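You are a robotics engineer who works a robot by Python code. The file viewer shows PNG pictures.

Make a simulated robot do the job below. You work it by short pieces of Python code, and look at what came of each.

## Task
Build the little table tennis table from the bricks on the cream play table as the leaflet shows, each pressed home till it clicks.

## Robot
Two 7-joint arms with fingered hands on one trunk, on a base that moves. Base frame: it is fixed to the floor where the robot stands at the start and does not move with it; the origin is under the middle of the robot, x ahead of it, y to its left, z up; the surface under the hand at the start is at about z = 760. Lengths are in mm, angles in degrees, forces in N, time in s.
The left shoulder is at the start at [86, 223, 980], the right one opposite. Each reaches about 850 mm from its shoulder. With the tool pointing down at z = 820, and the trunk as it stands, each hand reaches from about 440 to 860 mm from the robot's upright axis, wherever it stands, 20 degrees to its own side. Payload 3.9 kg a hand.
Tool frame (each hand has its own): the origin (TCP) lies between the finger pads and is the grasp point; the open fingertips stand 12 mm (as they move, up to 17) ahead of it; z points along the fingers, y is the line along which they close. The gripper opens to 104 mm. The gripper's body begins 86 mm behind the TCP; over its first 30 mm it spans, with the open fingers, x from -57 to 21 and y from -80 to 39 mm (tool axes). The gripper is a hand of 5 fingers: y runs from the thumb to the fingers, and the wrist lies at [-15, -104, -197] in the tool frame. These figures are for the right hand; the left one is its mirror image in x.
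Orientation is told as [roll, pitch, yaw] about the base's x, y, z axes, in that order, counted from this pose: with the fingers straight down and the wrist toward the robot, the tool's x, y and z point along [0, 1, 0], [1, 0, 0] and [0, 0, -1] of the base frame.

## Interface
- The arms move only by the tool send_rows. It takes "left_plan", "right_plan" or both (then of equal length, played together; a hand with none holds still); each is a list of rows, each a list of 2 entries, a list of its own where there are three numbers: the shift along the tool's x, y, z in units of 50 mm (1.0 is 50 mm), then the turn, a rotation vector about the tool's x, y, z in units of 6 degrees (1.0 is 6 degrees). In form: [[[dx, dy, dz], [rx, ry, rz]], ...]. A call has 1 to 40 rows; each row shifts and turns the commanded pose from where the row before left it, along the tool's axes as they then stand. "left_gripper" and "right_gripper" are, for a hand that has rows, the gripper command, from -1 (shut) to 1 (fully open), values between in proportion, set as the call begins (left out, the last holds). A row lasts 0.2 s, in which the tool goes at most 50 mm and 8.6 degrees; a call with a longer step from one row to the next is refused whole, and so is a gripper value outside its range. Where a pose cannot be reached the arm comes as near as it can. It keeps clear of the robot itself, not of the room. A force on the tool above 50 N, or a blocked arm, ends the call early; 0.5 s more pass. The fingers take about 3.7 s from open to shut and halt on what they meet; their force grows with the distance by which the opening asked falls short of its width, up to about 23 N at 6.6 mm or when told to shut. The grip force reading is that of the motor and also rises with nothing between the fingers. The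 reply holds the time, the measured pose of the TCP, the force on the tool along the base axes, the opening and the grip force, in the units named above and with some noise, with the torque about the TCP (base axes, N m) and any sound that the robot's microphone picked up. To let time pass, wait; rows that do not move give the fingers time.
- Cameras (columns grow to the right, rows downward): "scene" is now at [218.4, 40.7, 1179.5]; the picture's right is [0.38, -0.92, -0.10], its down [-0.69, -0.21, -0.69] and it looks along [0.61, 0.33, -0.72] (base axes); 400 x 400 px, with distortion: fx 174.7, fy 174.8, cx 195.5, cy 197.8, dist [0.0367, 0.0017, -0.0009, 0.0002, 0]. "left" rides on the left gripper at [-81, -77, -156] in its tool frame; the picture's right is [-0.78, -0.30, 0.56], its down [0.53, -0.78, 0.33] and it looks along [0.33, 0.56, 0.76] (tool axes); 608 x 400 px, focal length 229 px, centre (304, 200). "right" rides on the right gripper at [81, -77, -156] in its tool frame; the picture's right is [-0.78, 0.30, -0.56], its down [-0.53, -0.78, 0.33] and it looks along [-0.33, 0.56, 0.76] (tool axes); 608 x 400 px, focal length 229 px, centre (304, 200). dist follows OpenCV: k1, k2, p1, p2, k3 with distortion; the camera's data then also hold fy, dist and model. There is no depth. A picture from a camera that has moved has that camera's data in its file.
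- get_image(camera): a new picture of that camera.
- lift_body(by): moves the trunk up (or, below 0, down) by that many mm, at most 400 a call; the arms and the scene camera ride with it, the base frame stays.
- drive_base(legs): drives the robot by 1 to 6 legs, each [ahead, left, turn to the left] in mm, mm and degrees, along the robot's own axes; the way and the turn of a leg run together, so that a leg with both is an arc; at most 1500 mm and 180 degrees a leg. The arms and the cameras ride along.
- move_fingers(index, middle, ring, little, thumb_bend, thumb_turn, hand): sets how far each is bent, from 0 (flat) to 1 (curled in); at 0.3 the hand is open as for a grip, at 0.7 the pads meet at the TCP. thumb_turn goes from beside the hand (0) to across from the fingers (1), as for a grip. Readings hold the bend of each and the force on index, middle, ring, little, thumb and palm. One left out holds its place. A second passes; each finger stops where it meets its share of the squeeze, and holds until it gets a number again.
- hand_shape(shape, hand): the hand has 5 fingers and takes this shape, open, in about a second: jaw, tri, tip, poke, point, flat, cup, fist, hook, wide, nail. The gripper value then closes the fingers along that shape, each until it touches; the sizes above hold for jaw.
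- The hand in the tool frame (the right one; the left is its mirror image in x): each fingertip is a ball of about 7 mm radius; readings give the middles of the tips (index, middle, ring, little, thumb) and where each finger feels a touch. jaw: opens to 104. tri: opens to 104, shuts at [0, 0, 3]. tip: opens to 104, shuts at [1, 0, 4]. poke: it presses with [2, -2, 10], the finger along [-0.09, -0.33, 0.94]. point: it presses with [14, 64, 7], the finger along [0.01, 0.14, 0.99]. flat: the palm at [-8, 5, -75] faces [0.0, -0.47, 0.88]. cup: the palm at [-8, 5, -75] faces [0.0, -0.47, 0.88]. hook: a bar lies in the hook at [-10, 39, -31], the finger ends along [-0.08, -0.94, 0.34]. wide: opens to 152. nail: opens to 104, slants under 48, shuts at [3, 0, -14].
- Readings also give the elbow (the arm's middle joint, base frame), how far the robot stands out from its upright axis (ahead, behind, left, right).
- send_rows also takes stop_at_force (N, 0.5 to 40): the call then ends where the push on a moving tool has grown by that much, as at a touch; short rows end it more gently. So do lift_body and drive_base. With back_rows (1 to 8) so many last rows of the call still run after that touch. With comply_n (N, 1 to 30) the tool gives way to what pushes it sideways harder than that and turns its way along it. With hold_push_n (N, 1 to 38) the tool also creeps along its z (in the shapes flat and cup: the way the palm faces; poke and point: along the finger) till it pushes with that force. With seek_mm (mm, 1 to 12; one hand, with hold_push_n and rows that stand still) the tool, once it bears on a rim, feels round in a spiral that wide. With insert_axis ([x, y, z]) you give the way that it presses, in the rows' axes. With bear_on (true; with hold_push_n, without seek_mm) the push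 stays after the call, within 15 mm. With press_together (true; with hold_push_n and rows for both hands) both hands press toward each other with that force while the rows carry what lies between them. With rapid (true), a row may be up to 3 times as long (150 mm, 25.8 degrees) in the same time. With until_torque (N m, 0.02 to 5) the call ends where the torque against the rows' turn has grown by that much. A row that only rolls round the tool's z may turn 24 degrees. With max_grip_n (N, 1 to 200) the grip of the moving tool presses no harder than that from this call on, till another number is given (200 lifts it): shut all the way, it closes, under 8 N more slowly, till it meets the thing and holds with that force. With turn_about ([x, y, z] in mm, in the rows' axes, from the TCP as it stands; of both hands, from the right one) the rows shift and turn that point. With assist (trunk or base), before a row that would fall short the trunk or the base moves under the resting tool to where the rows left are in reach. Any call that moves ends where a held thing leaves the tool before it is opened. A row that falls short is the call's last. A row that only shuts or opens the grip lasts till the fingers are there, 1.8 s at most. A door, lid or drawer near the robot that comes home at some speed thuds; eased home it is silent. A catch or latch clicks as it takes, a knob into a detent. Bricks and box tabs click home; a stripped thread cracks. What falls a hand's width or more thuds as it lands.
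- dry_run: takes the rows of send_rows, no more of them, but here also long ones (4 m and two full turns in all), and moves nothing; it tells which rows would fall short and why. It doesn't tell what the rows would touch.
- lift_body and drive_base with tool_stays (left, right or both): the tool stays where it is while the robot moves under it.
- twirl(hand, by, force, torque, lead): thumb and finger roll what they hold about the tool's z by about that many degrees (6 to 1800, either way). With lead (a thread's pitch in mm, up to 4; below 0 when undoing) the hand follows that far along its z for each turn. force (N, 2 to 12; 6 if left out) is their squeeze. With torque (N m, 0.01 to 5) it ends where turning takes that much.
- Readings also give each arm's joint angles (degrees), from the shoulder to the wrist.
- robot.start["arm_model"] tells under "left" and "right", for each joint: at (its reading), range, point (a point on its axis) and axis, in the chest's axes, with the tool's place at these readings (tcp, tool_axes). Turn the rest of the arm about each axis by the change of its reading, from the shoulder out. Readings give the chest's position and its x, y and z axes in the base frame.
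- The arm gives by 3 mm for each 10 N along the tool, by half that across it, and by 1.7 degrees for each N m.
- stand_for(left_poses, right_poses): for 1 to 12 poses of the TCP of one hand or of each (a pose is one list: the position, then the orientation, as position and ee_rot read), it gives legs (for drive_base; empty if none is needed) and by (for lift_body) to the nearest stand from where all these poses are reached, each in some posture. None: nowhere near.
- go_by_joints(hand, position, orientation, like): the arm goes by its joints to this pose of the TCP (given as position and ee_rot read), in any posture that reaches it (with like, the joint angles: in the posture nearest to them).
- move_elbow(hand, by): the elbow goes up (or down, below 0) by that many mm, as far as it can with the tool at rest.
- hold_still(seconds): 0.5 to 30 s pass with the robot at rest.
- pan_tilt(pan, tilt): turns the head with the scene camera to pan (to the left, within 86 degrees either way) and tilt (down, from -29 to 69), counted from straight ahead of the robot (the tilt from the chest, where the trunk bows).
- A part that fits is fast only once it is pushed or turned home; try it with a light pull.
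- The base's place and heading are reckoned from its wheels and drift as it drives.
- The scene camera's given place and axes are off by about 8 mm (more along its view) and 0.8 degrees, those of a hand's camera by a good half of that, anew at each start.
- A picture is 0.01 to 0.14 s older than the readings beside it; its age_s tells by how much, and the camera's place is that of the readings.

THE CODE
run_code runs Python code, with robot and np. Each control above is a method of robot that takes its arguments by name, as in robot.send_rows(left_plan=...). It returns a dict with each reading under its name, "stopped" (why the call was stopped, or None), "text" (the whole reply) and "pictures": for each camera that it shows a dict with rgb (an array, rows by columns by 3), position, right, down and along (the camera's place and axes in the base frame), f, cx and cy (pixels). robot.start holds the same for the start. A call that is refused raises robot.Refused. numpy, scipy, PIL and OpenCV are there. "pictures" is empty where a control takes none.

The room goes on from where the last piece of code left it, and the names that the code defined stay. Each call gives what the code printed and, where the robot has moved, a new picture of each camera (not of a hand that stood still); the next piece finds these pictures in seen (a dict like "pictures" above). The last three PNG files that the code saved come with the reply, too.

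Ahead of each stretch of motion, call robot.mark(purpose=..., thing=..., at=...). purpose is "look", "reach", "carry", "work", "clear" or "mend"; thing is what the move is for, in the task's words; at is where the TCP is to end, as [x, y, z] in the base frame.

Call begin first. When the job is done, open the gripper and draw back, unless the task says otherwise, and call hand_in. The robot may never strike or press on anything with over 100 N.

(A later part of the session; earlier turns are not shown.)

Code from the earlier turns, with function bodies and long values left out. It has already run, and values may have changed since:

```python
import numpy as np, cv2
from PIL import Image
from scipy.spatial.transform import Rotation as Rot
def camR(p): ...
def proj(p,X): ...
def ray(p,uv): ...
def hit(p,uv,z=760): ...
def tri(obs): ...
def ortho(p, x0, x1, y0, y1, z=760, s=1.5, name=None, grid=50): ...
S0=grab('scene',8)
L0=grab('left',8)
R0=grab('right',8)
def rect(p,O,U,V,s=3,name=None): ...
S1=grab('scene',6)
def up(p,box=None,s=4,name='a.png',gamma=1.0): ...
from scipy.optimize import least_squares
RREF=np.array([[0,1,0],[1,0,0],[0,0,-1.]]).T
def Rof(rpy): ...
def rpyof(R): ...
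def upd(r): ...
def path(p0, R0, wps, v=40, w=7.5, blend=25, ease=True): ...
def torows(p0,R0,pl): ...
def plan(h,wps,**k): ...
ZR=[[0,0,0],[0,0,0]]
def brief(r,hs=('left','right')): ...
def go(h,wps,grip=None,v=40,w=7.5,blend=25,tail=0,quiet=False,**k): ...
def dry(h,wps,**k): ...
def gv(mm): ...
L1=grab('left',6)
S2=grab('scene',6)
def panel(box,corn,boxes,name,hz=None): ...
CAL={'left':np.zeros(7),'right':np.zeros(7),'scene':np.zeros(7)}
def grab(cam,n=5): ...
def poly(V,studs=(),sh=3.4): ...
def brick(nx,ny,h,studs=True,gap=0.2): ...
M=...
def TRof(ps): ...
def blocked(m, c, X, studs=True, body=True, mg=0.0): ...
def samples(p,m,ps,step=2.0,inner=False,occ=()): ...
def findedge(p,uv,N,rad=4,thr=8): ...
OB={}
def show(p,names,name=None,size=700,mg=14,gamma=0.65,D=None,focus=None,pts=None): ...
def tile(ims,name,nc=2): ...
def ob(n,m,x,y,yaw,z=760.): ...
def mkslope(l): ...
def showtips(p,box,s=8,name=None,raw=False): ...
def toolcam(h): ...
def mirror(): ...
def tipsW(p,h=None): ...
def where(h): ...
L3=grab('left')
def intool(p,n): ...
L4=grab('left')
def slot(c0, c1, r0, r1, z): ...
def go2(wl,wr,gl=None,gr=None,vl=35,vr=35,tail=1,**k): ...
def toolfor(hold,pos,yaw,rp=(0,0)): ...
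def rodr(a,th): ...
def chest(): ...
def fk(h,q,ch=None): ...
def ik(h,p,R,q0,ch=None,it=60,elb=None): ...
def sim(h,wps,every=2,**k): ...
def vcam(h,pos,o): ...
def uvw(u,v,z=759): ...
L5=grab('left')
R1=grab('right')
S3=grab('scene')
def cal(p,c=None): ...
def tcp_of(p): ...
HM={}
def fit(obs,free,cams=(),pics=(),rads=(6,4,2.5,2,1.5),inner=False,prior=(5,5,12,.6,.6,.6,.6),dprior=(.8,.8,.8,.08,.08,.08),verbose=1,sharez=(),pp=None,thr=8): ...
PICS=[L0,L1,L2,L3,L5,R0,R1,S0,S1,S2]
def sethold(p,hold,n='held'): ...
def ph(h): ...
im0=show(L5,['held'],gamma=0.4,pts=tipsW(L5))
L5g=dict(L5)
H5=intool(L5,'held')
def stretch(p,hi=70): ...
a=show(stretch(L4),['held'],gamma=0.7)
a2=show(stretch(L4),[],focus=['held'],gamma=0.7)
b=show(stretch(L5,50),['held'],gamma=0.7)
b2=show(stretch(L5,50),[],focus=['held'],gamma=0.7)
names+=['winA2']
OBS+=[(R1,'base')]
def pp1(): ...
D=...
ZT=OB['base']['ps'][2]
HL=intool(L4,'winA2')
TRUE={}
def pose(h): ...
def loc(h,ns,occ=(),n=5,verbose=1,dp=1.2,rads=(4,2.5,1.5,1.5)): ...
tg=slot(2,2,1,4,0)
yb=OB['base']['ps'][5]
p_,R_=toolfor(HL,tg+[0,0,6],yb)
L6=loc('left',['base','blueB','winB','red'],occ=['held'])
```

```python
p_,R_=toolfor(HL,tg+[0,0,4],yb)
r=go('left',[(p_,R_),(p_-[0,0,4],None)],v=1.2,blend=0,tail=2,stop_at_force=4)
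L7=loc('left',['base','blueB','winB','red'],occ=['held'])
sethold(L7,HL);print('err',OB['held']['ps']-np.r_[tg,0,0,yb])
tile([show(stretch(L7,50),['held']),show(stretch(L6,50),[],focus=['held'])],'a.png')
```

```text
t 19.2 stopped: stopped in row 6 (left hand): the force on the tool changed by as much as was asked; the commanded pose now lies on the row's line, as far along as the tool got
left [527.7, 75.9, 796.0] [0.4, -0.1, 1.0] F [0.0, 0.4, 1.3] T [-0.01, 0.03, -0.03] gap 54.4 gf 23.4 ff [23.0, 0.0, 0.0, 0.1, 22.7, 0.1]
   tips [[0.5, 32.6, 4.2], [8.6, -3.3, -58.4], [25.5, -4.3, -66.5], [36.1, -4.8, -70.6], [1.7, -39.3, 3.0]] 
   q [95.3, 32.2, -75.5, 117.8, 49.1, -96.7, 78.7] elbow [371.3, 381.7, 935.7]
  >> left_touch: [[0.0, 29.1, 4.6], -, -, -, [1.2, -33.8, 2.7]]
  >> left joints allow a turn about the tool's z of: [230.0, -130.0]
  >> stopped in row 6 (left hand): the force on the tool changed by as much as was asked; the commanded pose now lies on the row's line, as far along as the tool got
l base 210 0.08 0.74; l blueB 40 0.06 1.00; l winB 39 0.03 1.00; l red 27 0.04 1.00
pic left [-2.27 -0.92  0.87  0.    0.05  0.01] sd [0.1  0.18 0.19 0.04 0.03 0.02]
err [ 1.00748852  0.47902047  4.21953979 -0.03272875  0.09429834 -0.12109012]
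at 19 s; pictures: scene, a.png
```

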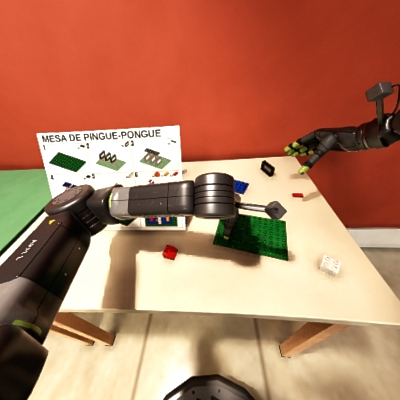

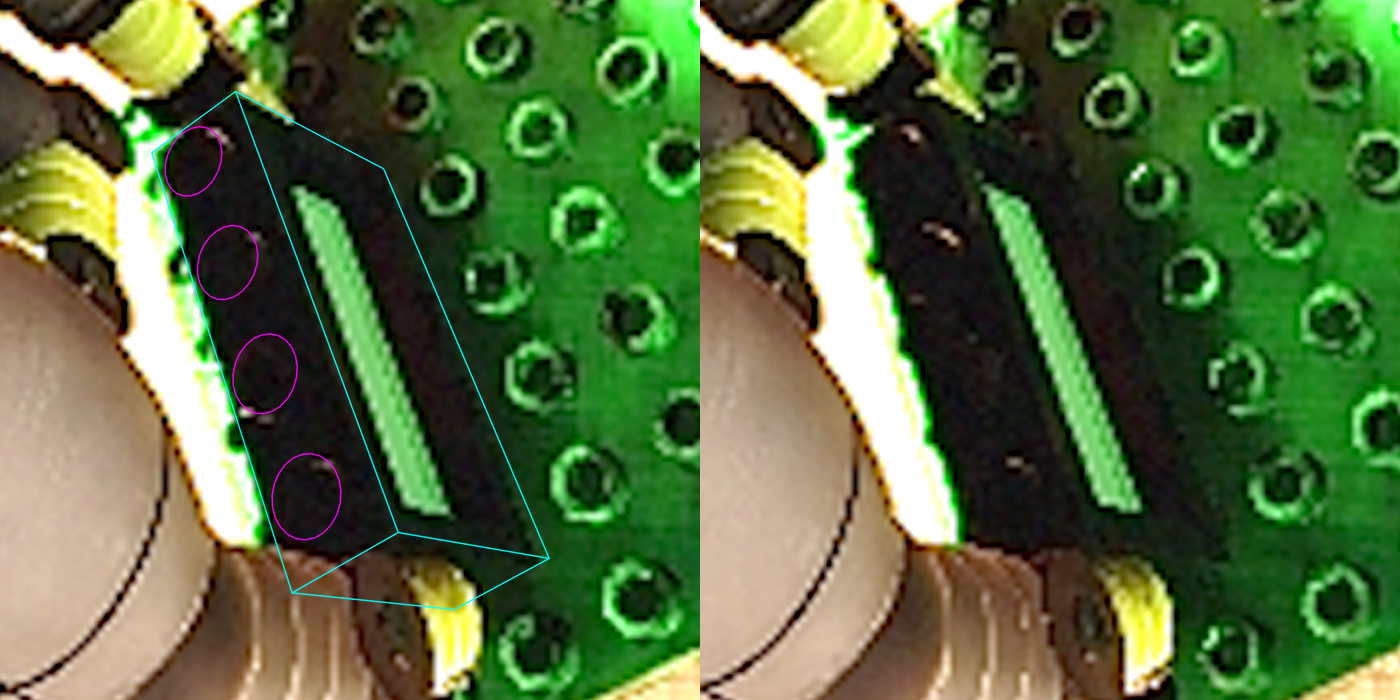

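```python
def nudge(h,d,dyaw=0,n=1,tail=1,**k):
    t,R=pose(h);R2=Rot.from_euler('z',dyaw,degrees=True).as_matrix()@R
    return go(h,[(t+np.array(d),R2)],v=max(np.linalg.norm(d)/n,0.1)*1.001,tail=tail,**k)
def press(h,F,seek=None,n=4,**k):
    if seek:k['seek_mm']=seek
    r=upd(robot.send_rows(**{h+'_plan':[ZR]*n},hold_push_n=F,**k));brief(r,[h]);return r
robot.mark(purpose="work",thing="first black window brick",at=np.round(tg+[2.6,0,25]).tolist())
r=nudge('left',(-1.0,-0.9,0),dyaw=0.5,quiet=True)
r=press('left',25,seek=3)
L8=loc('left',['base','blueB','winB','red'],occ=['held'])
sethold(L8,HL);print('err',OB['held']['ps']-np.r_[tg,0,0,yb])
OB['w2']=dict(m=M['win'],ps=np.r_[tg,0,0,yb],slot=(2,2,1,4,0))
tile([show(stretch(L8,50),['held']),show(stretch(L8,50),['w2'])],'a.png')
```

```text
t 24.0 stopped: stopped in row 4 (left hand): it sank and bears again, or is held from two sides; the commanded pose is now the measured one
left [531.4, 74.7, 792.6] [0.4, 1.8, 1.2] F [0.5, -0.5, 3.7] T [-0.02, -0.1, -0.03] gap 54.3 gf 22.5 ff [23.6, 0.1, 0.1, 0.1, 23.1, 0.0]
   tips [[0.7, 31.2, 3.6], [8.6, -3.3, -58.4], [25.5, -4.3, -66.5], [36.1, -4.8, -70.6], [-0.7, -41.2, 3.0]] 
   q [94.6, 31.3, -74.9, 115.7, 50.1, -96.8, 77.6] elbow [370.8, 376.2, 929.5]
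  >> left_mean force: [-0.18, 0.67, 9.33]
  >> left_touch: [[0.2, 28.4, 3.5], -, -, -, [-0.1, -36.2, 3.7]]
  >> right_mean force: [-0.01, -0.02, 0.02]
  >> left joints allow a turn about the tool's z of: [220.0, -110.0]
  >> the left tool went since the first touch: [4.1, -1.7, -5.0]
  >> heard: click
  >> stopped in row 4 (left hand): it sank and bears again, or is held from two sides; the commanded pose is now the measured one
l base 214 0.08 0.71; l blueB 42 0.65 0.24; l winB 41 0.10 0.95; l red 18 1.13 0.06
pic left [-5.01  1.55 -0.13  0.03 -0.3  -0.31] sd [0.11 0.29 0.19 0.07 0.04 0.02]
err [ 0.48740845  0.24443857 -1.16890259  0.12354485  1.68131466 -0.08851694]
at 24 s; pictures: scene, left, a.png
```

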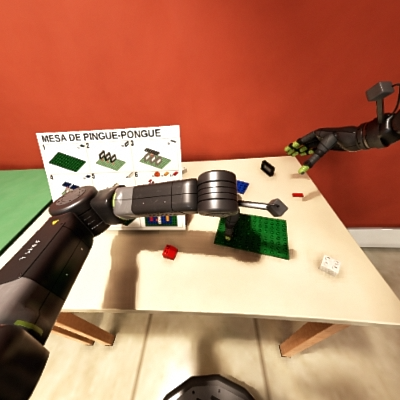

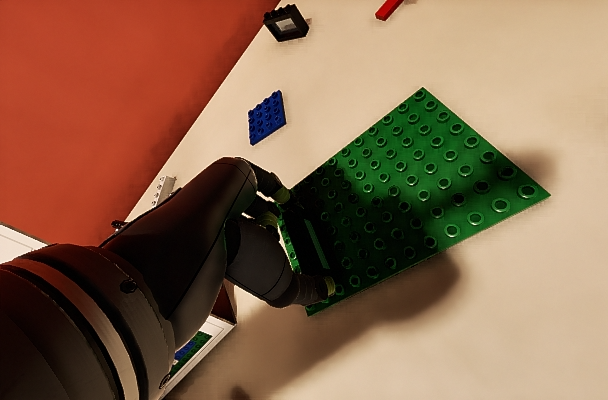

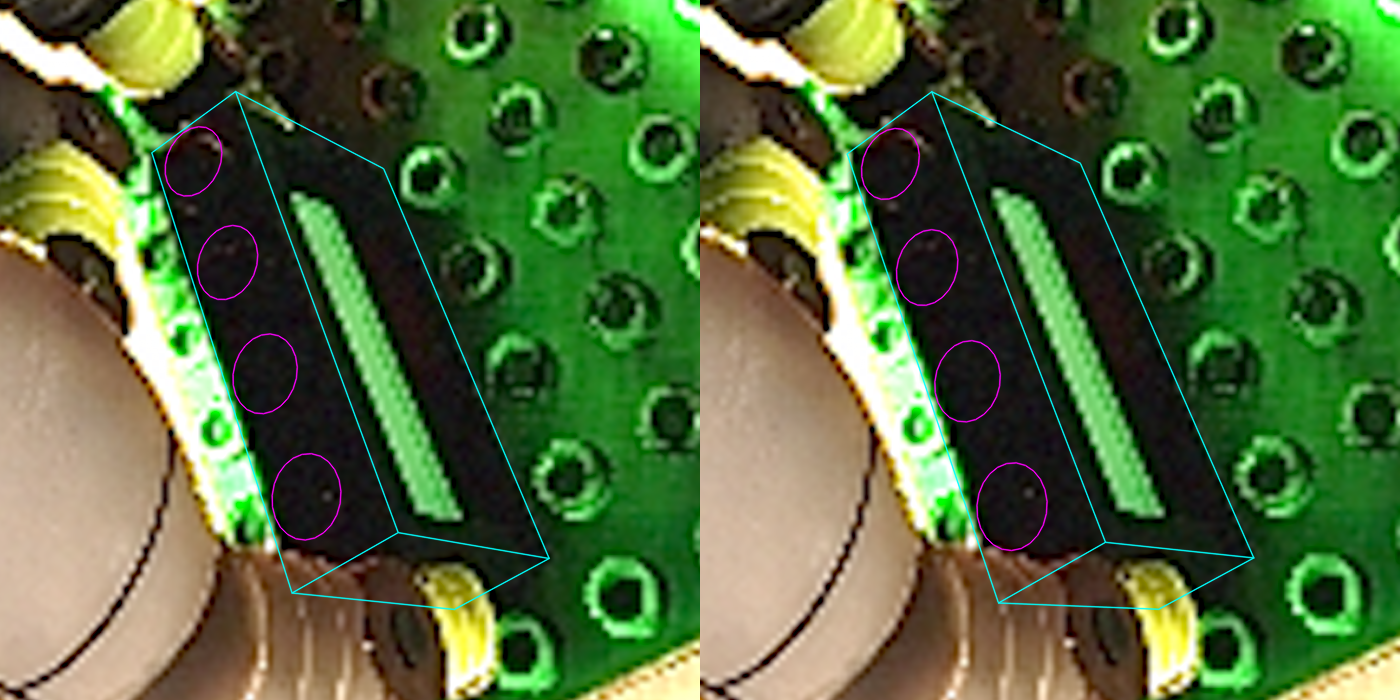

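```python
t,R=pose('left')
robot.mark(purpose="clear",thing="first black window brick",at=[520,85,880])
r=upd(robot.send_rows(left_plan=[ZR],left_gripper=gv(80)));brief(r,['left'])
r=go('left',[(t+[0,0,45],None),((520,85,880),(0,0,0))],v=25,tail=1)
robot.mark(purpose="look",thing="room for the base at the play table",at=[520,85,880])
upd(robot.pan_tilt(pan=10,tilt=62))
S4=grab('scene');up(S4,None,3,'a.png',0.6)
L9=grab('left');L9['mask']=HM['left'];OB['base']['ps'][:2]+=[4,-1]
D=fit([(L9,'base',['w2']),(L9,'w2'),(L9,'blueB'),(L9,'winB'),(L9,'red'),(L9,'slope')],{'base':[0,1,5]},pics=[L9],dprior=(1.2,1.2,1.2,.1,.1,.1));TRUE['left']=L9
show(L9,['base','w2'],'b.png',D=D,size=1100,gamma=0.5);
```

```text
t 25.5 stopped: None
left [530.3, 74.7, 790.0] [0.4, 2.0, 1.2] F [0.0, 0.4, 0.2] T [0.03, 0.0, 0.04] gap 81.6 gf 0.1 ff [0.1, 0.1, 0.0, 0.0, 0.1, 0.0]
   tips [[0.6, 47.3, 3.9], [9.3, -3.5, -46.4], [25.0, -7.5, -56.8], [37.2, -8.3, -63.2], [-0.1, -47.7, 2.7]] 
   q [94.3, 31.3, -75.0, 115.7, 50.0, -96.8, 77.6] elbow [371.1, 377.1, 930.1]
  >> left_mean force: [0.42, -0.13, 0.92]
  >> right_mean force: [-0.02, -0.01, 0.12]
  >> left joints allow a turn about the tool's z of: [220.0, -110.0]
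t 27.2 stopped: None
left [519.9, 86.2, 880.1] [-0.1, 0.1, 0.1] F [-1.2, -0.9, 0.4] T [0.02, -0.03, 0.04] gap 81.6 gf 0.0 ff [0.0, 0.1, 0.0, 0.0, 0.0, 0.0]
   tips [[0.6, 47.3, 3.9], [9.3, -3.5, -46.4], [24.9, -7.0, -54.9], [35.8, -8.0, -62.8], [-0.1, -47.7, 2.7]] 
   q [102.6, 32.5, -67.5, 117.3, 59.7, -103.0, 74.7] elbow [367.6, 382.3, 975.2]
  >> left joints allow a turn about the tool's z of: [220.0, -130.0]
l base 233 0.12 0.89; l w2 28 0.08 0.89; l blueB 39 0.06 1.00; l winB 33 0.05 1.00; l red 24 0.07 1.00; l slope 24 0.06 1.00
base [542.74  18.   760.96   0.     0.     2.08] sd [0.13 0.13 0.04]
pic left [-0.61 -0.33  0.3  -0.   -0.02 -0.01] sd [0.27 0.38 0.13 0.05 0.04 0.03]
at 29 s; pictures: scene, left, a.png, b.png
```

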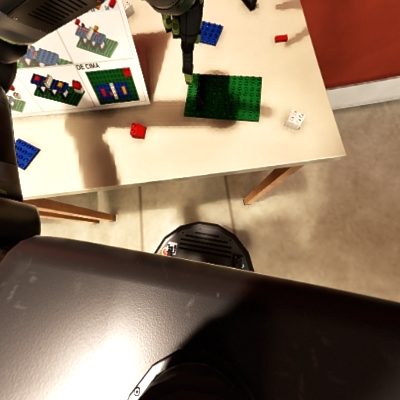

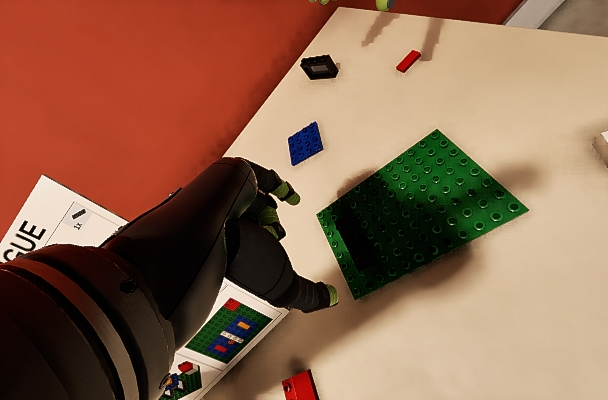

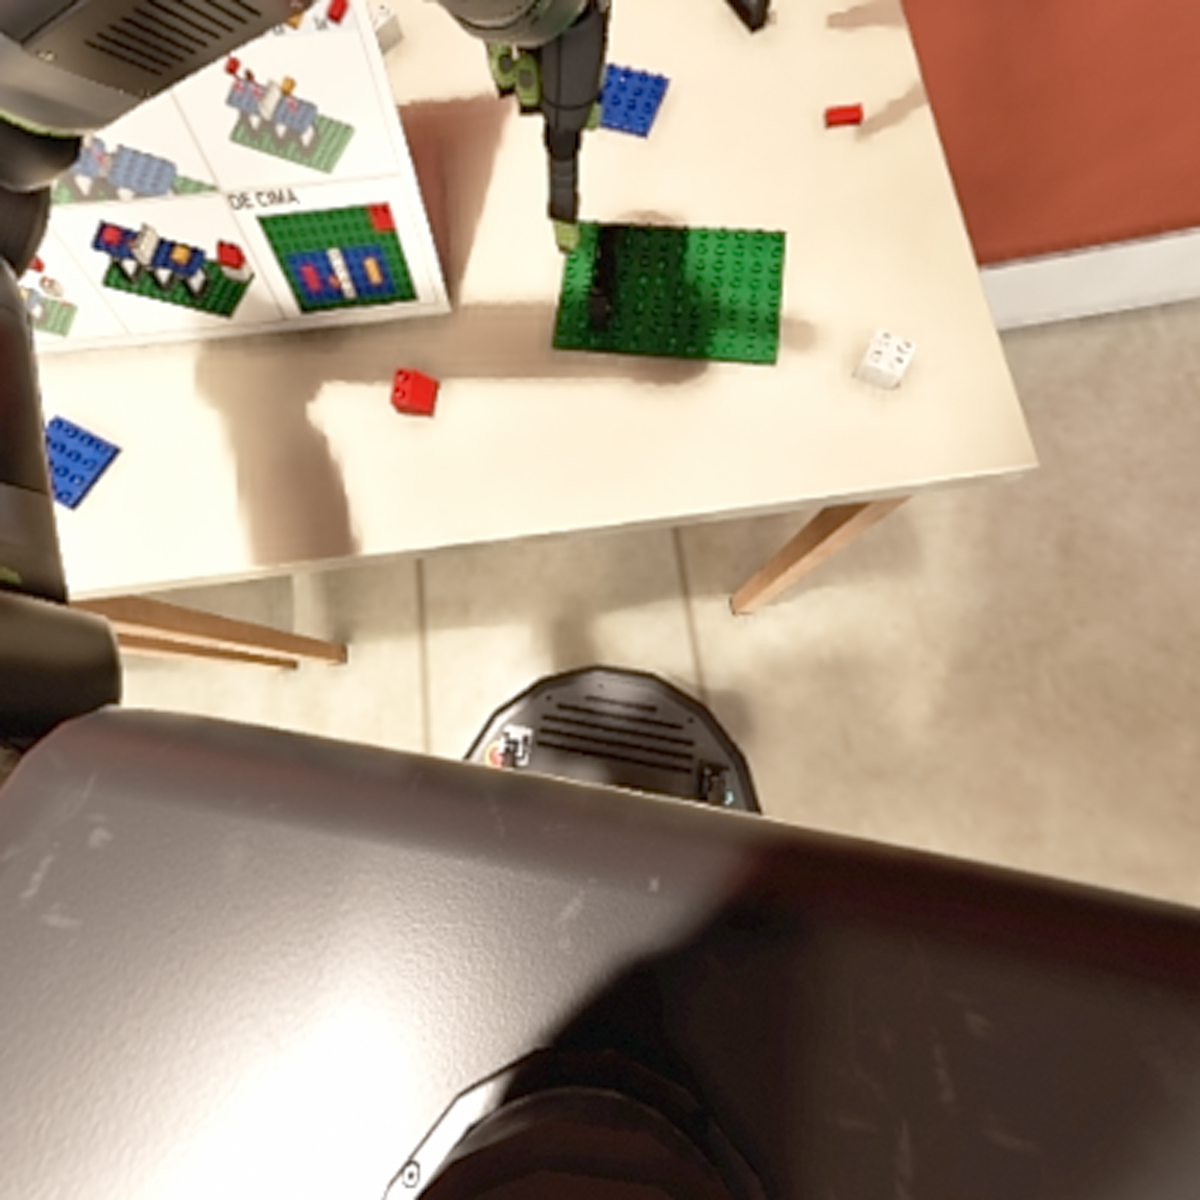

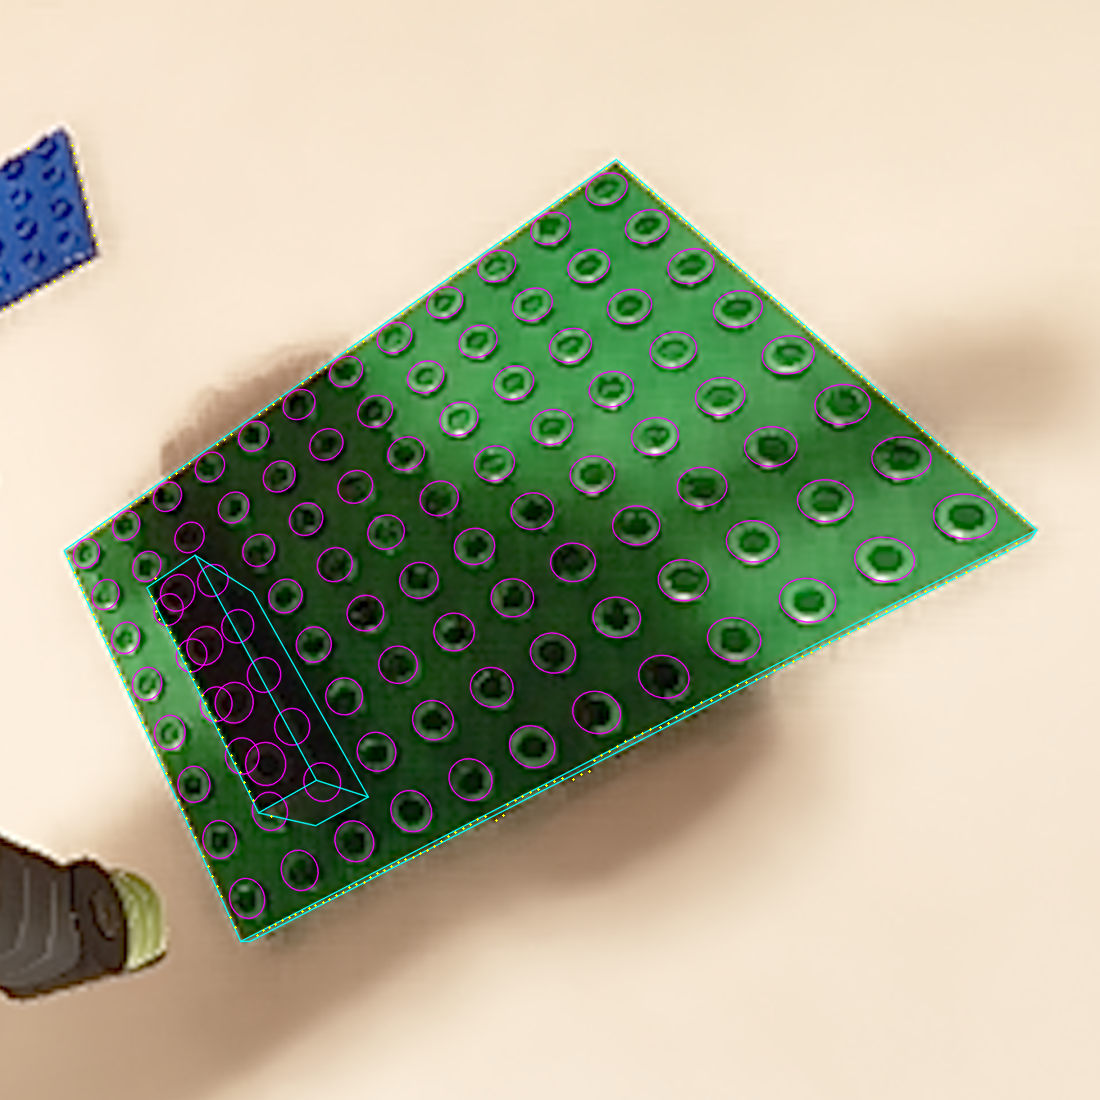

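```python
fit([(S4,'base',['w2']),(S4,'slope'),(S4,'blueA'),(S4,'red')],{},pics=[S4])
c4,c0,c1,c2=cal(S4),cal(S0),cal(S1),cal(S2)
def px(u,v,s=3):return((u+.5)/s-.5,(v+.5)/s-.5)
FR=hit(c4,px(1037,463),ZT);FL=hit(c4,px(70,597),ZT);print('front edge',FR,FL)
TH=np.degrees(np.arctan2(FR[0]-FL[0],FL[1]-FR[1]));print('TH',TH)
RT=Rot.from_euler('z',TH,degrees=True).as_matrix()
def uv_(X):return np.asarray(X)@RT
def uvw(u,v,z=None):return RT@np.array([u,v,ZT if z is None else z])
pr=lambda n,X:print(n,np.round(X),'uv',np.round(uv_(X)))
pr('FR',FR);pr('BR corner',hit(cal(L9),(338,7.5),ZT));pr('BLcorner',hit(cal(R1),(53,138),ZT))
for n,p in[('footR',(738,614)),('footL',(346,662)),('footG',(298,668)),('skirt',(1000,333)),('skirt2',(1199,300))]:pr(n,hit(c4,px(*p),0))
for n,p in[('footR',(860,1023)),('footL',(372,961)),('footG',(317,957))]:pr(n,hit(c0,px(*p),0))
X,e=tri([(cal(L0),(298,37.6)),(c0,(191,108.6)),(cal(L9),(42,175))]);pr('leaf TR',X);print(e);TRc=X
X,e=tri([(cal(L0),(421,175.3)),(cal(L1),(385,110)),(cal(L9),(290,310))]);pr('leaf BR',X);print(e);BRc=X
pr('leaf BL',hit(cal(L1),(230,373.5),BRc[2]));BLc=hit(cal(L1),(230,373.5),BRc[2])
TLc=TRc+BLc-BRc;pr('TL',TLc);print(proj(c2,TLc))
X,e=tri([(c0,px(508,1180)),(cal(L0),(566,381)),(c4,px(500,752))]);pr('estop',X);print(e)
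for p in[(600,666),(470,755),(760,812),(540,680),(670,682),(735,750)]:pr('deck',hit(c4,px(*p),X[2]-20))
ob('winC','win',755,460,50,ZT);ob('black','black',680,645,76,ZT);ob('net','net',776,352,-35,ZT)
fit([(R1,'winC'),(R1,'black'),(R1,'net'),(R0,'net')],{n:[0,1,5] for n in('winC','black','net')},rads=(3,3,2,2))
tile([show(R1,['winC'],size=500),show(R1,['black'],size=500),show(R1,['net'],size=500),show(R0,['net'],size=500)],'a.png')
```

```text
s base 87 0.09 0.99; s slope 12 0.06 1.00; s blueA 28 0.07 0.82; s red 10 0.13 1.00
pic scene [-0.68 -0.31  0.38  0.    0.07 -0.  ] sd [0.38 0.47 0.39 0.04 0.05 0.03]
front edge [ 420.20067214 -282.57588496  760.95866907] [197.99493192 452.53863947 760.95866907]
TH 16.818682851813367
FR [ 420. -283.  761.] uv [ 320. -392.  761.]
BR corner [1008. -111.  761.] uv [ 932. -398.  761.]
BLcorner [730. 864. 761.] uv [949. 616. 761.]
footR [ 434. -227.    0.] uv [ 350. -343.    0.]
footL [189. 622.   0.] uv [361. 541.   0.]
footG [159. 726.   0.] uv [362. 649.   0.]
skirt [1202. -750.    0.] uv [  933. -1066.     0.]
skirt2 [ 1321. -1158.     0.] uv [  929. -1491.     0.]
footR [ 433. -231.    0.] uv [ 347. -346.    0.]
footL [189. 622.   0.] uv [361. 540.   0.]
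footG [155. 731.   0.] uv [360. 655.   0.]
leaf TR [ 641.  244. 1026.] uv [ 684.   48. 1026.]
[array([ 0.4, -0.3]), array([-0.5, -0. ]), array([ 0.6, -0.6])]
leaf BR [499. 206. 765.] uv [537.  53. 765.]
[array([0.5, 0.4]), array([-0.1, -0.1]), array([-0.4, -0.6])]
leaf BL [385. 604. 765.] uv [544. 467. 765.]
TL [ 528.  643. 1026.] uv [ 691.  463. 1026.]
[ 37.31926536 133.37106862]
estop [ 83. 189. 275.] uv [134. 157. 275.]
[array([0.4, 1.3]), array([-0.9, -2.4]), array([-1. ,  0.3])]
deck [251.  46. 255.] uv [254. -29. 255.]
deck [ 70. 237. 255.] uv [136. 207. 255.]
deck [  66. -241.  255.] uv [  -7. -250.  255.]
deck [211. 144. 255.] uv [243.  77. 255.]
deck [244. -76. 255.] uv [ 211. -143.  255.]
deck [ 153. -194.  255.] uv [  90. -229.  255.]
r winC 24 0.06 0.96; r black 29 0.07 0.86; r net 20 0.08 0.70; r net 26 0.12 0.69
winC [756.51 452.39 760.96   0.     0.    56.17] sd [0.23 0.7  0.37]
black [676.87 638.33 760.96   0.     0.    73.38] sd [0.65 0.4  0.75]
net [771.04 346.79 760.96   0.     0.   -34.93] sd [0.35 0.25 0.57]
at 29 s; pictures: a.png
```

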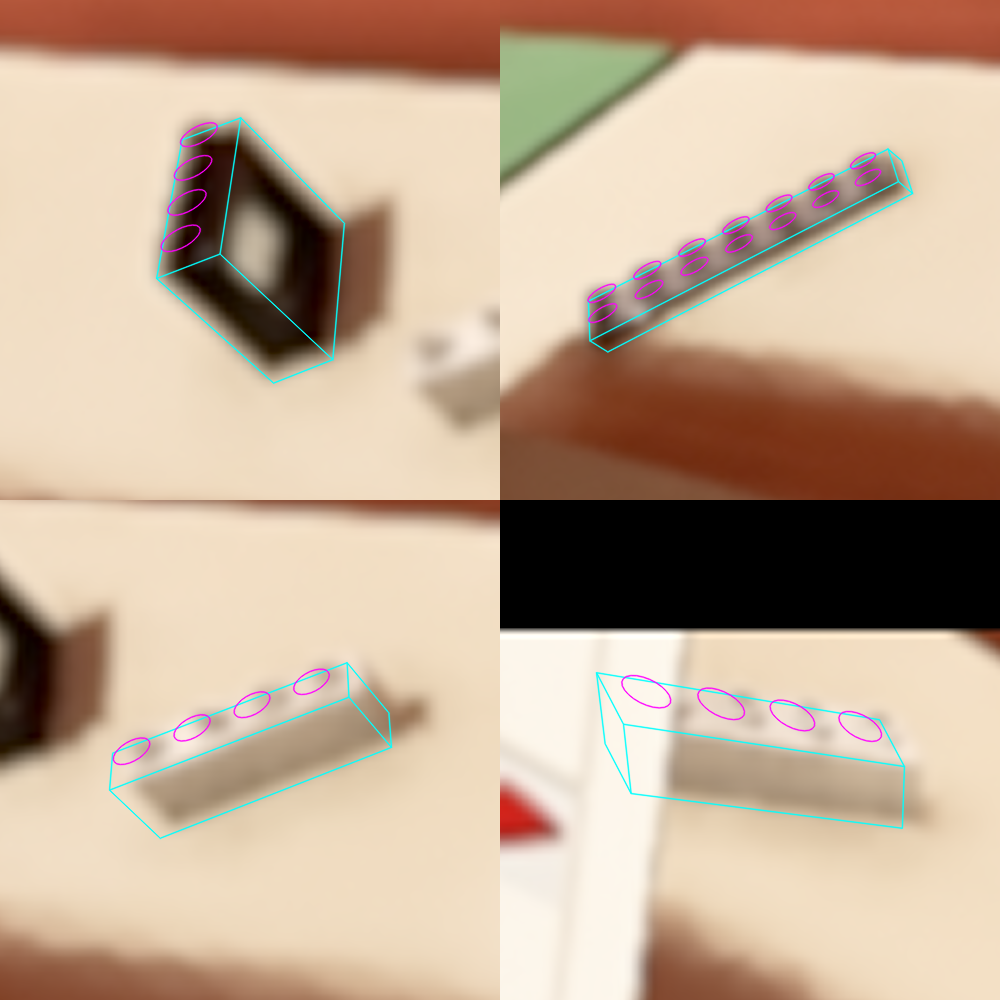

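```python
TH=15.9;RT=Rot.from_euler('z',TH,degrees=True).as_matrix()
OB['net']['ps'][:2]=[774,345.5]
robot.mark(purpose="reach",thing="black window bricks at the back of the table",at=[520,85,1156])
r=upd(robot.lift_body(by=276));print(r['text'])
```

```text
time_s: 32.7
left_position: [520.9, 85.0, 1156.3]
left_ee_rot: [0.0, -0.4, 0.0]
left_ft_force: [0.0, 0.2, 0.3]
left_ft_torque: [-0.02, 0.01, -0.03]
left_finger_gap: 81.6
left_gripper_force: 0.1
left_shape: tip
left_bend: [0.38, 0.93, 0.95, 0.97, 0.39, 0.99]
left_finger forces: [0.0, 0.0, 0.0, 0.0, 0.0, 0.0]
left_fingertips: [[0.6, 47.3, 3.9], [9.3, -3.5, -46.4], [24.9, -7.0, -54.9], [35.8, -8.0, -62.8], [-0.1, -47.7, 2.7]]
left_joint angles: [73.2, 23.8, -53.6, 102.3, 43.2, -103.8, 56.0]
left_elbow: [309.5, 338.3, 1200.8]
right_position: [697.0, -67.5, 1284.6]
right_ee_rot: [42.7, -8.0, 15.1]
right_ft_force: [-0.6, -0.3, 0.7]
right_ft_torque: [0.0, 0.01, -0.02]
right_finger_gap: 103.5
right_gripper_force: 0.2
right_shape: jaw
right_bend: [0.3, 0.3, 0.3, 0.3, 0.3, 0.97]
right_finger forces: [0.0, 0.0, 0.0, 0.0, 0.0, 0.0]
right_fingertips: [[5.8, 57.6, 3.2], [-11.3, 58.7, 4.5], [-28.5, 58.3, 0.1], [-42.7, 56.8, -18.8], [0.6, -59.8, 2.1]]
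right_joint angles: [93.2, 14.5, -55.3, 32.7, -80.7, 63.7, -171.6]
right_elbow: [329.5, -288.3, 1306.6]
trunk travel left (down, up): [-391.0, 0.0]
robot x, y, heading: [1.8, 3.7, -0.1]
stands out: [777.0, 299.0, 414.0, 363.0]
chest position: [-26.9, -0.3, 1276.1]
chest axes: [[1.0, 0.0, -0.0027], [0.0, 1.0, 0.0001], [0.0027, -0.0001, 1.0]]
head pan, tilt: [9.9, 61.9]
the right hand was carried 35.0 mm aside
at 33 s; pictures: scene, right, left
```

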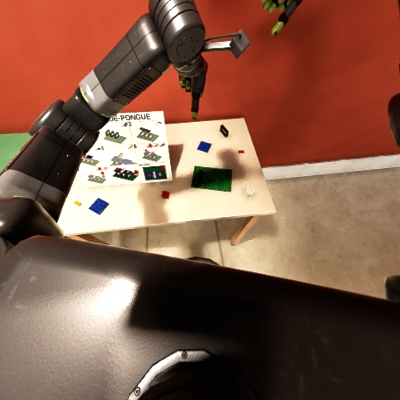

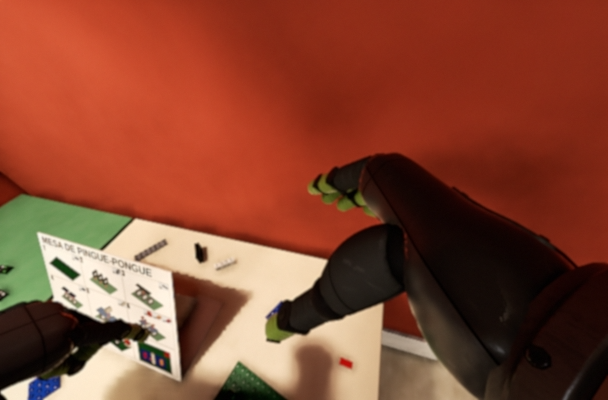

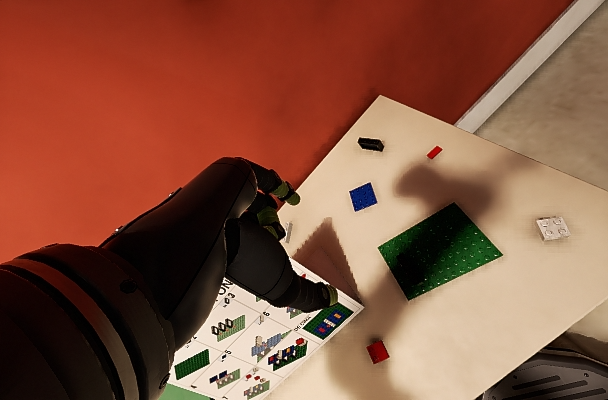

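```python
R2=loc('right',['base','red','blueA','winC','black'],occ=['w2']);L10=loc('left',['base','red','blueB','winB','slope'],occ=['w2'])
OB['clear']['ps'][:2]=[488,-155]
D=fit([(L10,'clear'),(S4,'clear'),(R0,'clear'),(R2,'winC'),(R1,'winC'),(R2,'black'),(R1,'black')],{n:[0,1,5] for n in('clear','winC','black')},rads=(3,2,2,1.5))
tile([show(R2,['winC'],size=400),show(R2,['black'],size=400),show(R2,['net'],size=400),show(L10,['clear'],size=400),show(S4,['clear'],size=400),show(L10,['net'],size=400)],'a.png',3)
TP=np.array([(x,y,z) for x in(-100,130) for y in(-120,120) for z in(600,760,900)],float)
best=[]
for pos in[(330,-330,1050),(400,-250,1050),(380,-300,950),(300,-350,950)]:
  for ro in(-20,0,20):
    for pi in(0,20,35):
      for ya in(0,20,40,60,80):
        q,e,a,pts=ik('right',np.array(pos,float),Rof((ro,pi,ya)),[50,30,-50,90,-120,80,-130],it=40)
        if e>1 or a>0.5 or q[6]<-167 or q[4]<-160 or q[5]>112:continue
        c=vcam('right',pos,(ro,pi,ya));uv=proj(c,TP);ok=(uv[:,0]>5)&(uv[:,1]>5)&(uv[:,1]<395)&(uv[:,0]<400)&((TP-c['position'])@c['along']>0)
        best.append((round(ok.mean(),2),pos,(ro,pi,ya),np.round(q)))
best.sort(key=lambda b:-b[0])
for b in best[:10]:print(b)
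```

```text
r base 47 0.09 1.00; r red 14 0.10 1.00; r blueA 23 0.93 0.39; r winC 15 0.20 1.00; r black 24 0.88 0.33
pic right [-0.06 -3.56 -0.05 -0.04 -0.16 -0.04] sd [0.77 0.59 0.72 0.05 0.06 0.03]
l base 156 0.06 1.00; l red 12 0.04 1.00; l blueB 33 0.03 1.00; l winB 17 0.05 1.00; l slope 22 0.10 1.00
pic left [-1.3  -0.95 -0.51 -0.01  0.01 -0.06] sd [0.55 0.7  0.31 0.07 0.06 0.03]
l clear 32 0.18 0.81; s clear 14 0.51 0.50; r clear 13 0.48 0.62; r winC 15 0.11 1.00; r winC 24 0.07 0.92; r black 24 0.79 0.33; r black 30 0.14 0.87
clear [ 490.74 -158.5   760.96    0.      0.    -21.03] sd [0.14 0.17 0.79]
winC [756.33 451.53 760.96   0.     0.    56.26] sd [0.21 0.57 0.35]
black [676.69 637.8  760.96   0.     0.    73.88] sd [0.58 0.37 0.66]
(np.float64(0.67), (330, -330, 1050), (20, 35, 0), array([  35.,   76.,  -30.,  112.,  -87.,   88., -138.]))
(np.float64(0.67), (330, -330, 1050), (20, 35, 20), array([  43.,   70.,  -36.,  108.,  -87.,   96., -156.]))
(np.float64(0.67), (400, -250, 1050), (20, 35, 0), array([  50.,   54.,  -38.,  104.,  -98.,   98., -130.]))
(np.float64(0.67), (400, -250, 1050), (20, 35, 20), array([  55.,   51.,  -43.,   98.,  -95.,  102., -149.]))
(np.float64(0.58), (330, -330, 1050), (20, 20, 20), array([  29.,   83.,  -29.,  116.,  -82.,   72., -163.]))
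(np.float64(0.58), (300, -350, 950), (20, 35, 0), array([  18.,   82.,  -35.,  111.,  -90.,   68., -145.]))
(np.float64(0.5), (400, -250, 1050), (0, 35, 0), array([  59.,   48.,  -49.,  104., -108.,  109., -134.]))
(np.float64(0.5), (400, -250, 1050), (20, 20, 20), array([  47.,   59.,  -37.,  109.,  -97.,   86., -152.]))
(np.float64(0.5), (380, -300, 950), (20, 35, 20), array([  42.,   57.,  -44.,   95.,  -98.,   88., -161.]))
(np.float64(0.5), (300, -350, 950), (20, 35, 20), array([  27.,   75.,  -39.,  108.,  -91.,   78., -164.]))
at 33 s; pictures: a.png
```

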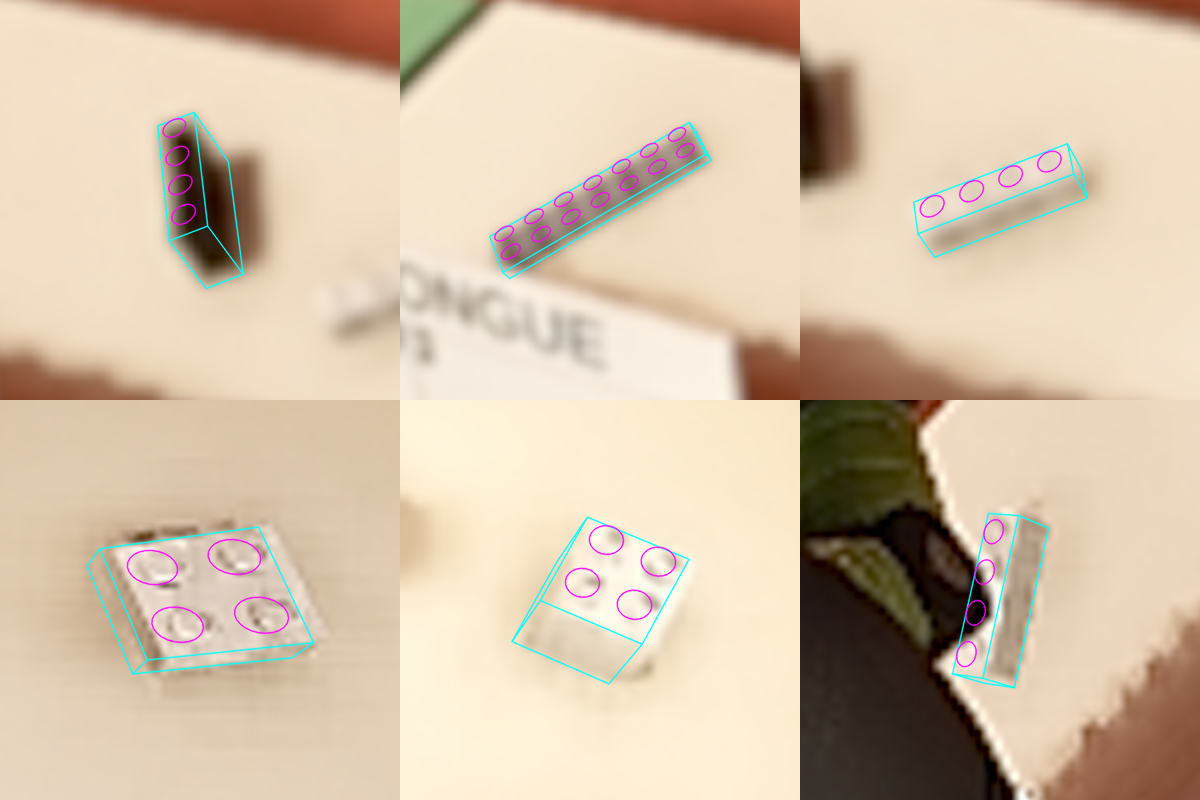

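```python
wr=[((330,-330,1050),(20,35,5))]
d=dry('right',wr)
if 'every row' in d['text']:
    robot.mark(purpose="clear",thing="right hand, to rest before the base moves",at=[330,-330,1050])
    r=go('right',wr,tail=1)
    R3=grab('right');im=up(R3,None,2,None,0.5);c=cal(R3)
    th=np.linspace(0,2*np.pi,73)
    for z,rr,col in[(761,100,(0,255,255)),(761,150,(255,255,0)),(255,255,(0,255,0))]:
        cv2.polylines(im,[((proj(c,np.c_[rr*np.cos(th),rr*np.sin(th),0*th+z])+.5)*2).astype(np.int32)],True,col,1)
    Image.fromarray(im).save('a.png')
```

```text
every row is in reach
right fingertips at the last pose, as now bent (base frame): [[378.0, -318.0, 1017.0], [376.0, -334.0, 1011.0], [377.0, -351.0, 1009.0], [384.0, -371.0, 1021.0], [282.0, -333.0, 1083.0]]
t 36.7 stopped: None
right [330.1, -329.0, 1053.0] [20.2, 35.0, 5.3] F [0.1, 0.6, 0.5] T [0.0, 0.0, 0.0] gap 103.5 gf 0.0 ff [0.0, 0.1, 0.1, 0.0, 0.0, 0.1]
   tips [[5.8, 57.6, 3.2], [-11.3, 58.7, 4.5], [-28.5, 58.3, 0.1], [-42.7, 56.8, -18.8], [0.6, -59.8, 2.1]] 
   q [65.9, 79.7, -65.9, 110.8, -80.8, 81.8, -144.0] elbow [85.4, -541.7, 1253.9]
  >> right joints allow a turn about the tool's z of: [140.0, -20.0]
at 37 s; pictures: scene, right, a.png
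```

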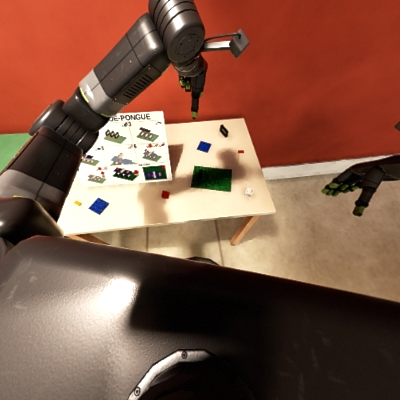

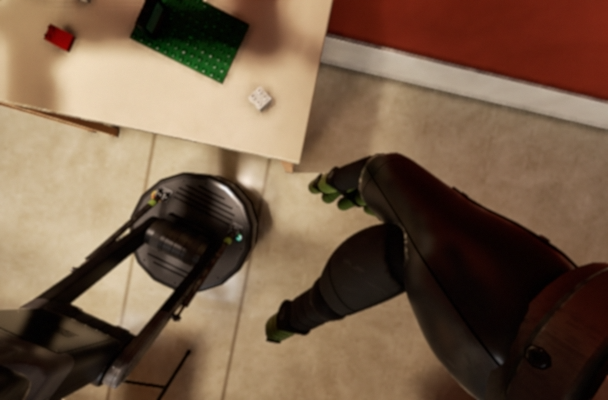

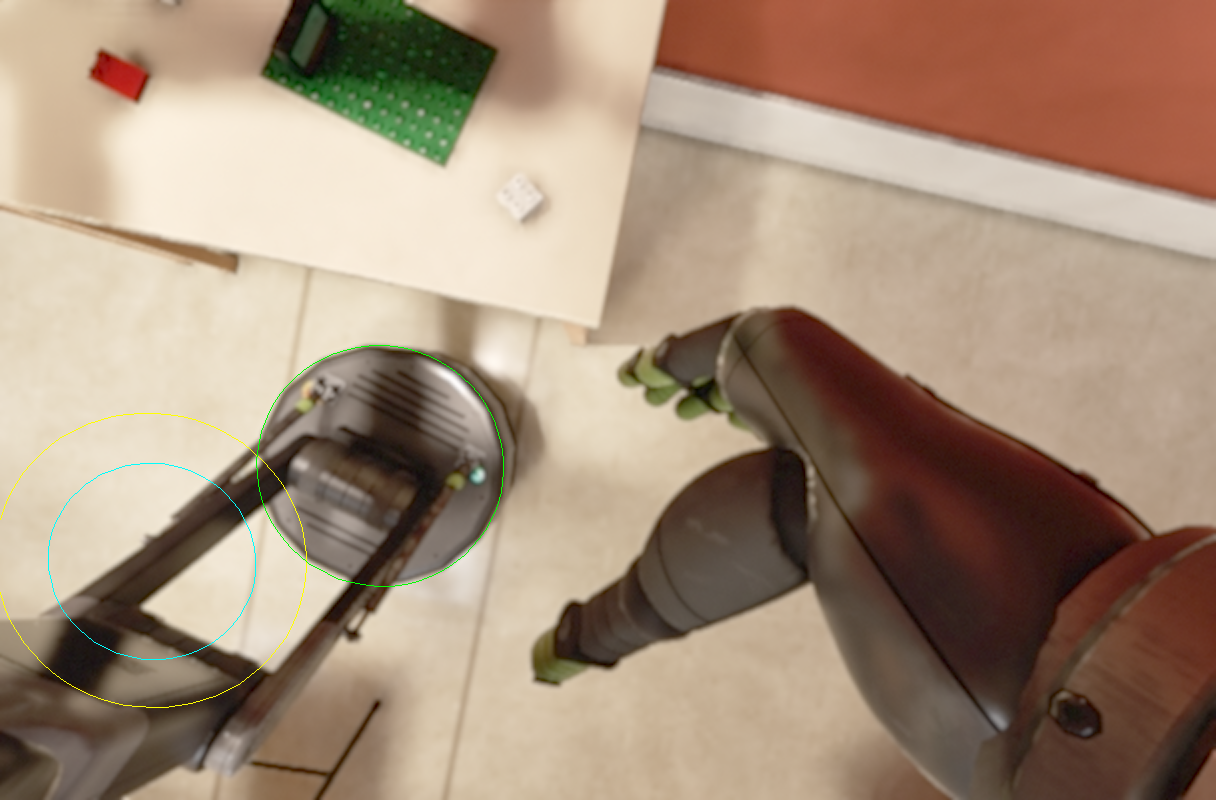

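```python
c=cal(R3)
def symm(pl,pr_):
    s=least_squares(lambda x:np.r_[proj(c,[x[0],x[1],x[2]])-px(*pl,2),proj(c,[x[0],-x[1],x[2]])-px(*pr_,2)],[0,100,600]);return np.round(s.x),np.round(s.fun,1)
print('knee',symm((50,622),(228,772)),'knee front',symm((92,597),(258,670)),'spring base',symm((305,405),(456,482)),'spring top',symm((150,538),(355,635)),'ankle',symm((290,450),(440,505)))
for p in[(130,700),(150,722),(100,640),(60,680)]:
    d=ray(c,px(*p,2))[0];print(p,[np.round(c['position']+d*(y-c['position'][1])/d[1]) for y in(0,-90)])
for p in[(645,128),(1210,258)]:pr('skirt',hit(c,px(*p,2),0))
for n in OB:print(n,np.round(uv_(OB[n]['ps'][:3])),round(OB[n]['ps'][5]-TH))
for X in(TRc,TLc,BRc,BLc,FR,FL):pr('',X)
up(R3,(0,250,200,400),6,'a.png',0.4);
```

```text
knee (array([-226.,  131.,  671.]), array([ -6.4,  14.3,   6.6, -14.7])) knee front (array([-143.,  107.,  664.]), array([ 0.3, -0.7, -0.3,  0.7])) spring base (array([ 65., 163., 320.]), array([-0.2,  0.3,  0.2, -0.3])) spring top (array([-146.,  166.,  532.]), array([-0.,  0.,  0., -0.])) ankle (array([-13., 155., 310.]), array([ 1.9, -3.8, -1.9,  3.9]))
(130, 700) [array([-217.,    0.,  688.]), array([-45., -90., 848.])]
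(150, 722) [array([-300.,    0.,  624.]), array([-104.,  -90.,  804.])]
(100, 640) [array([-78.,   0., 778.]), array([ 52., -90., 912.])]
(60, 680) [array([-105.,    0.,  801.]), array([ 33., -90., 928.])]
skirt [1022. -128.    0.] uv [ 948. -403.    0.]
skirt [ 1473. -1689.     0.] uv [  954. -2028.     0.]
base [ 527. -131.  761.] -14
winA [479. 244. 761.] -31
blueA [432. 393. 761.] -34
blueB [ 736. -120.  761.] -27
slope [456.  95. 761.] 77
winB [ 824. -242.  761.] 22
red [ 678. -310.  761.] -95
yellow [457. 492. 761.] 60
clear [ 429. -287.  761.] -37
net [839. 120. 761.] -51
held [524. -71. 766.] -14
winA2 [478. 245. 761.] -31
winC [851. 227. 761.] 40
black [826. 428. 761.] 58
w2 [525. -73. 767.] -14
 [ 641.  244. 1026.] uv [ 684.   59. 1026.]
 [ 528.  643. 1026.] uv [ 684.  474. 1026.]
 [499. 206. 765.] uv [536.  61. 765.]
 [385. 604. 765.] uv [536. 476. 765.]
 [ 420. -283.  761.] uv [ 327. -387.  761.]
 [198. 453. 761.] uv [314. 381. 761.]
at 37 s; pictures: a.png
```

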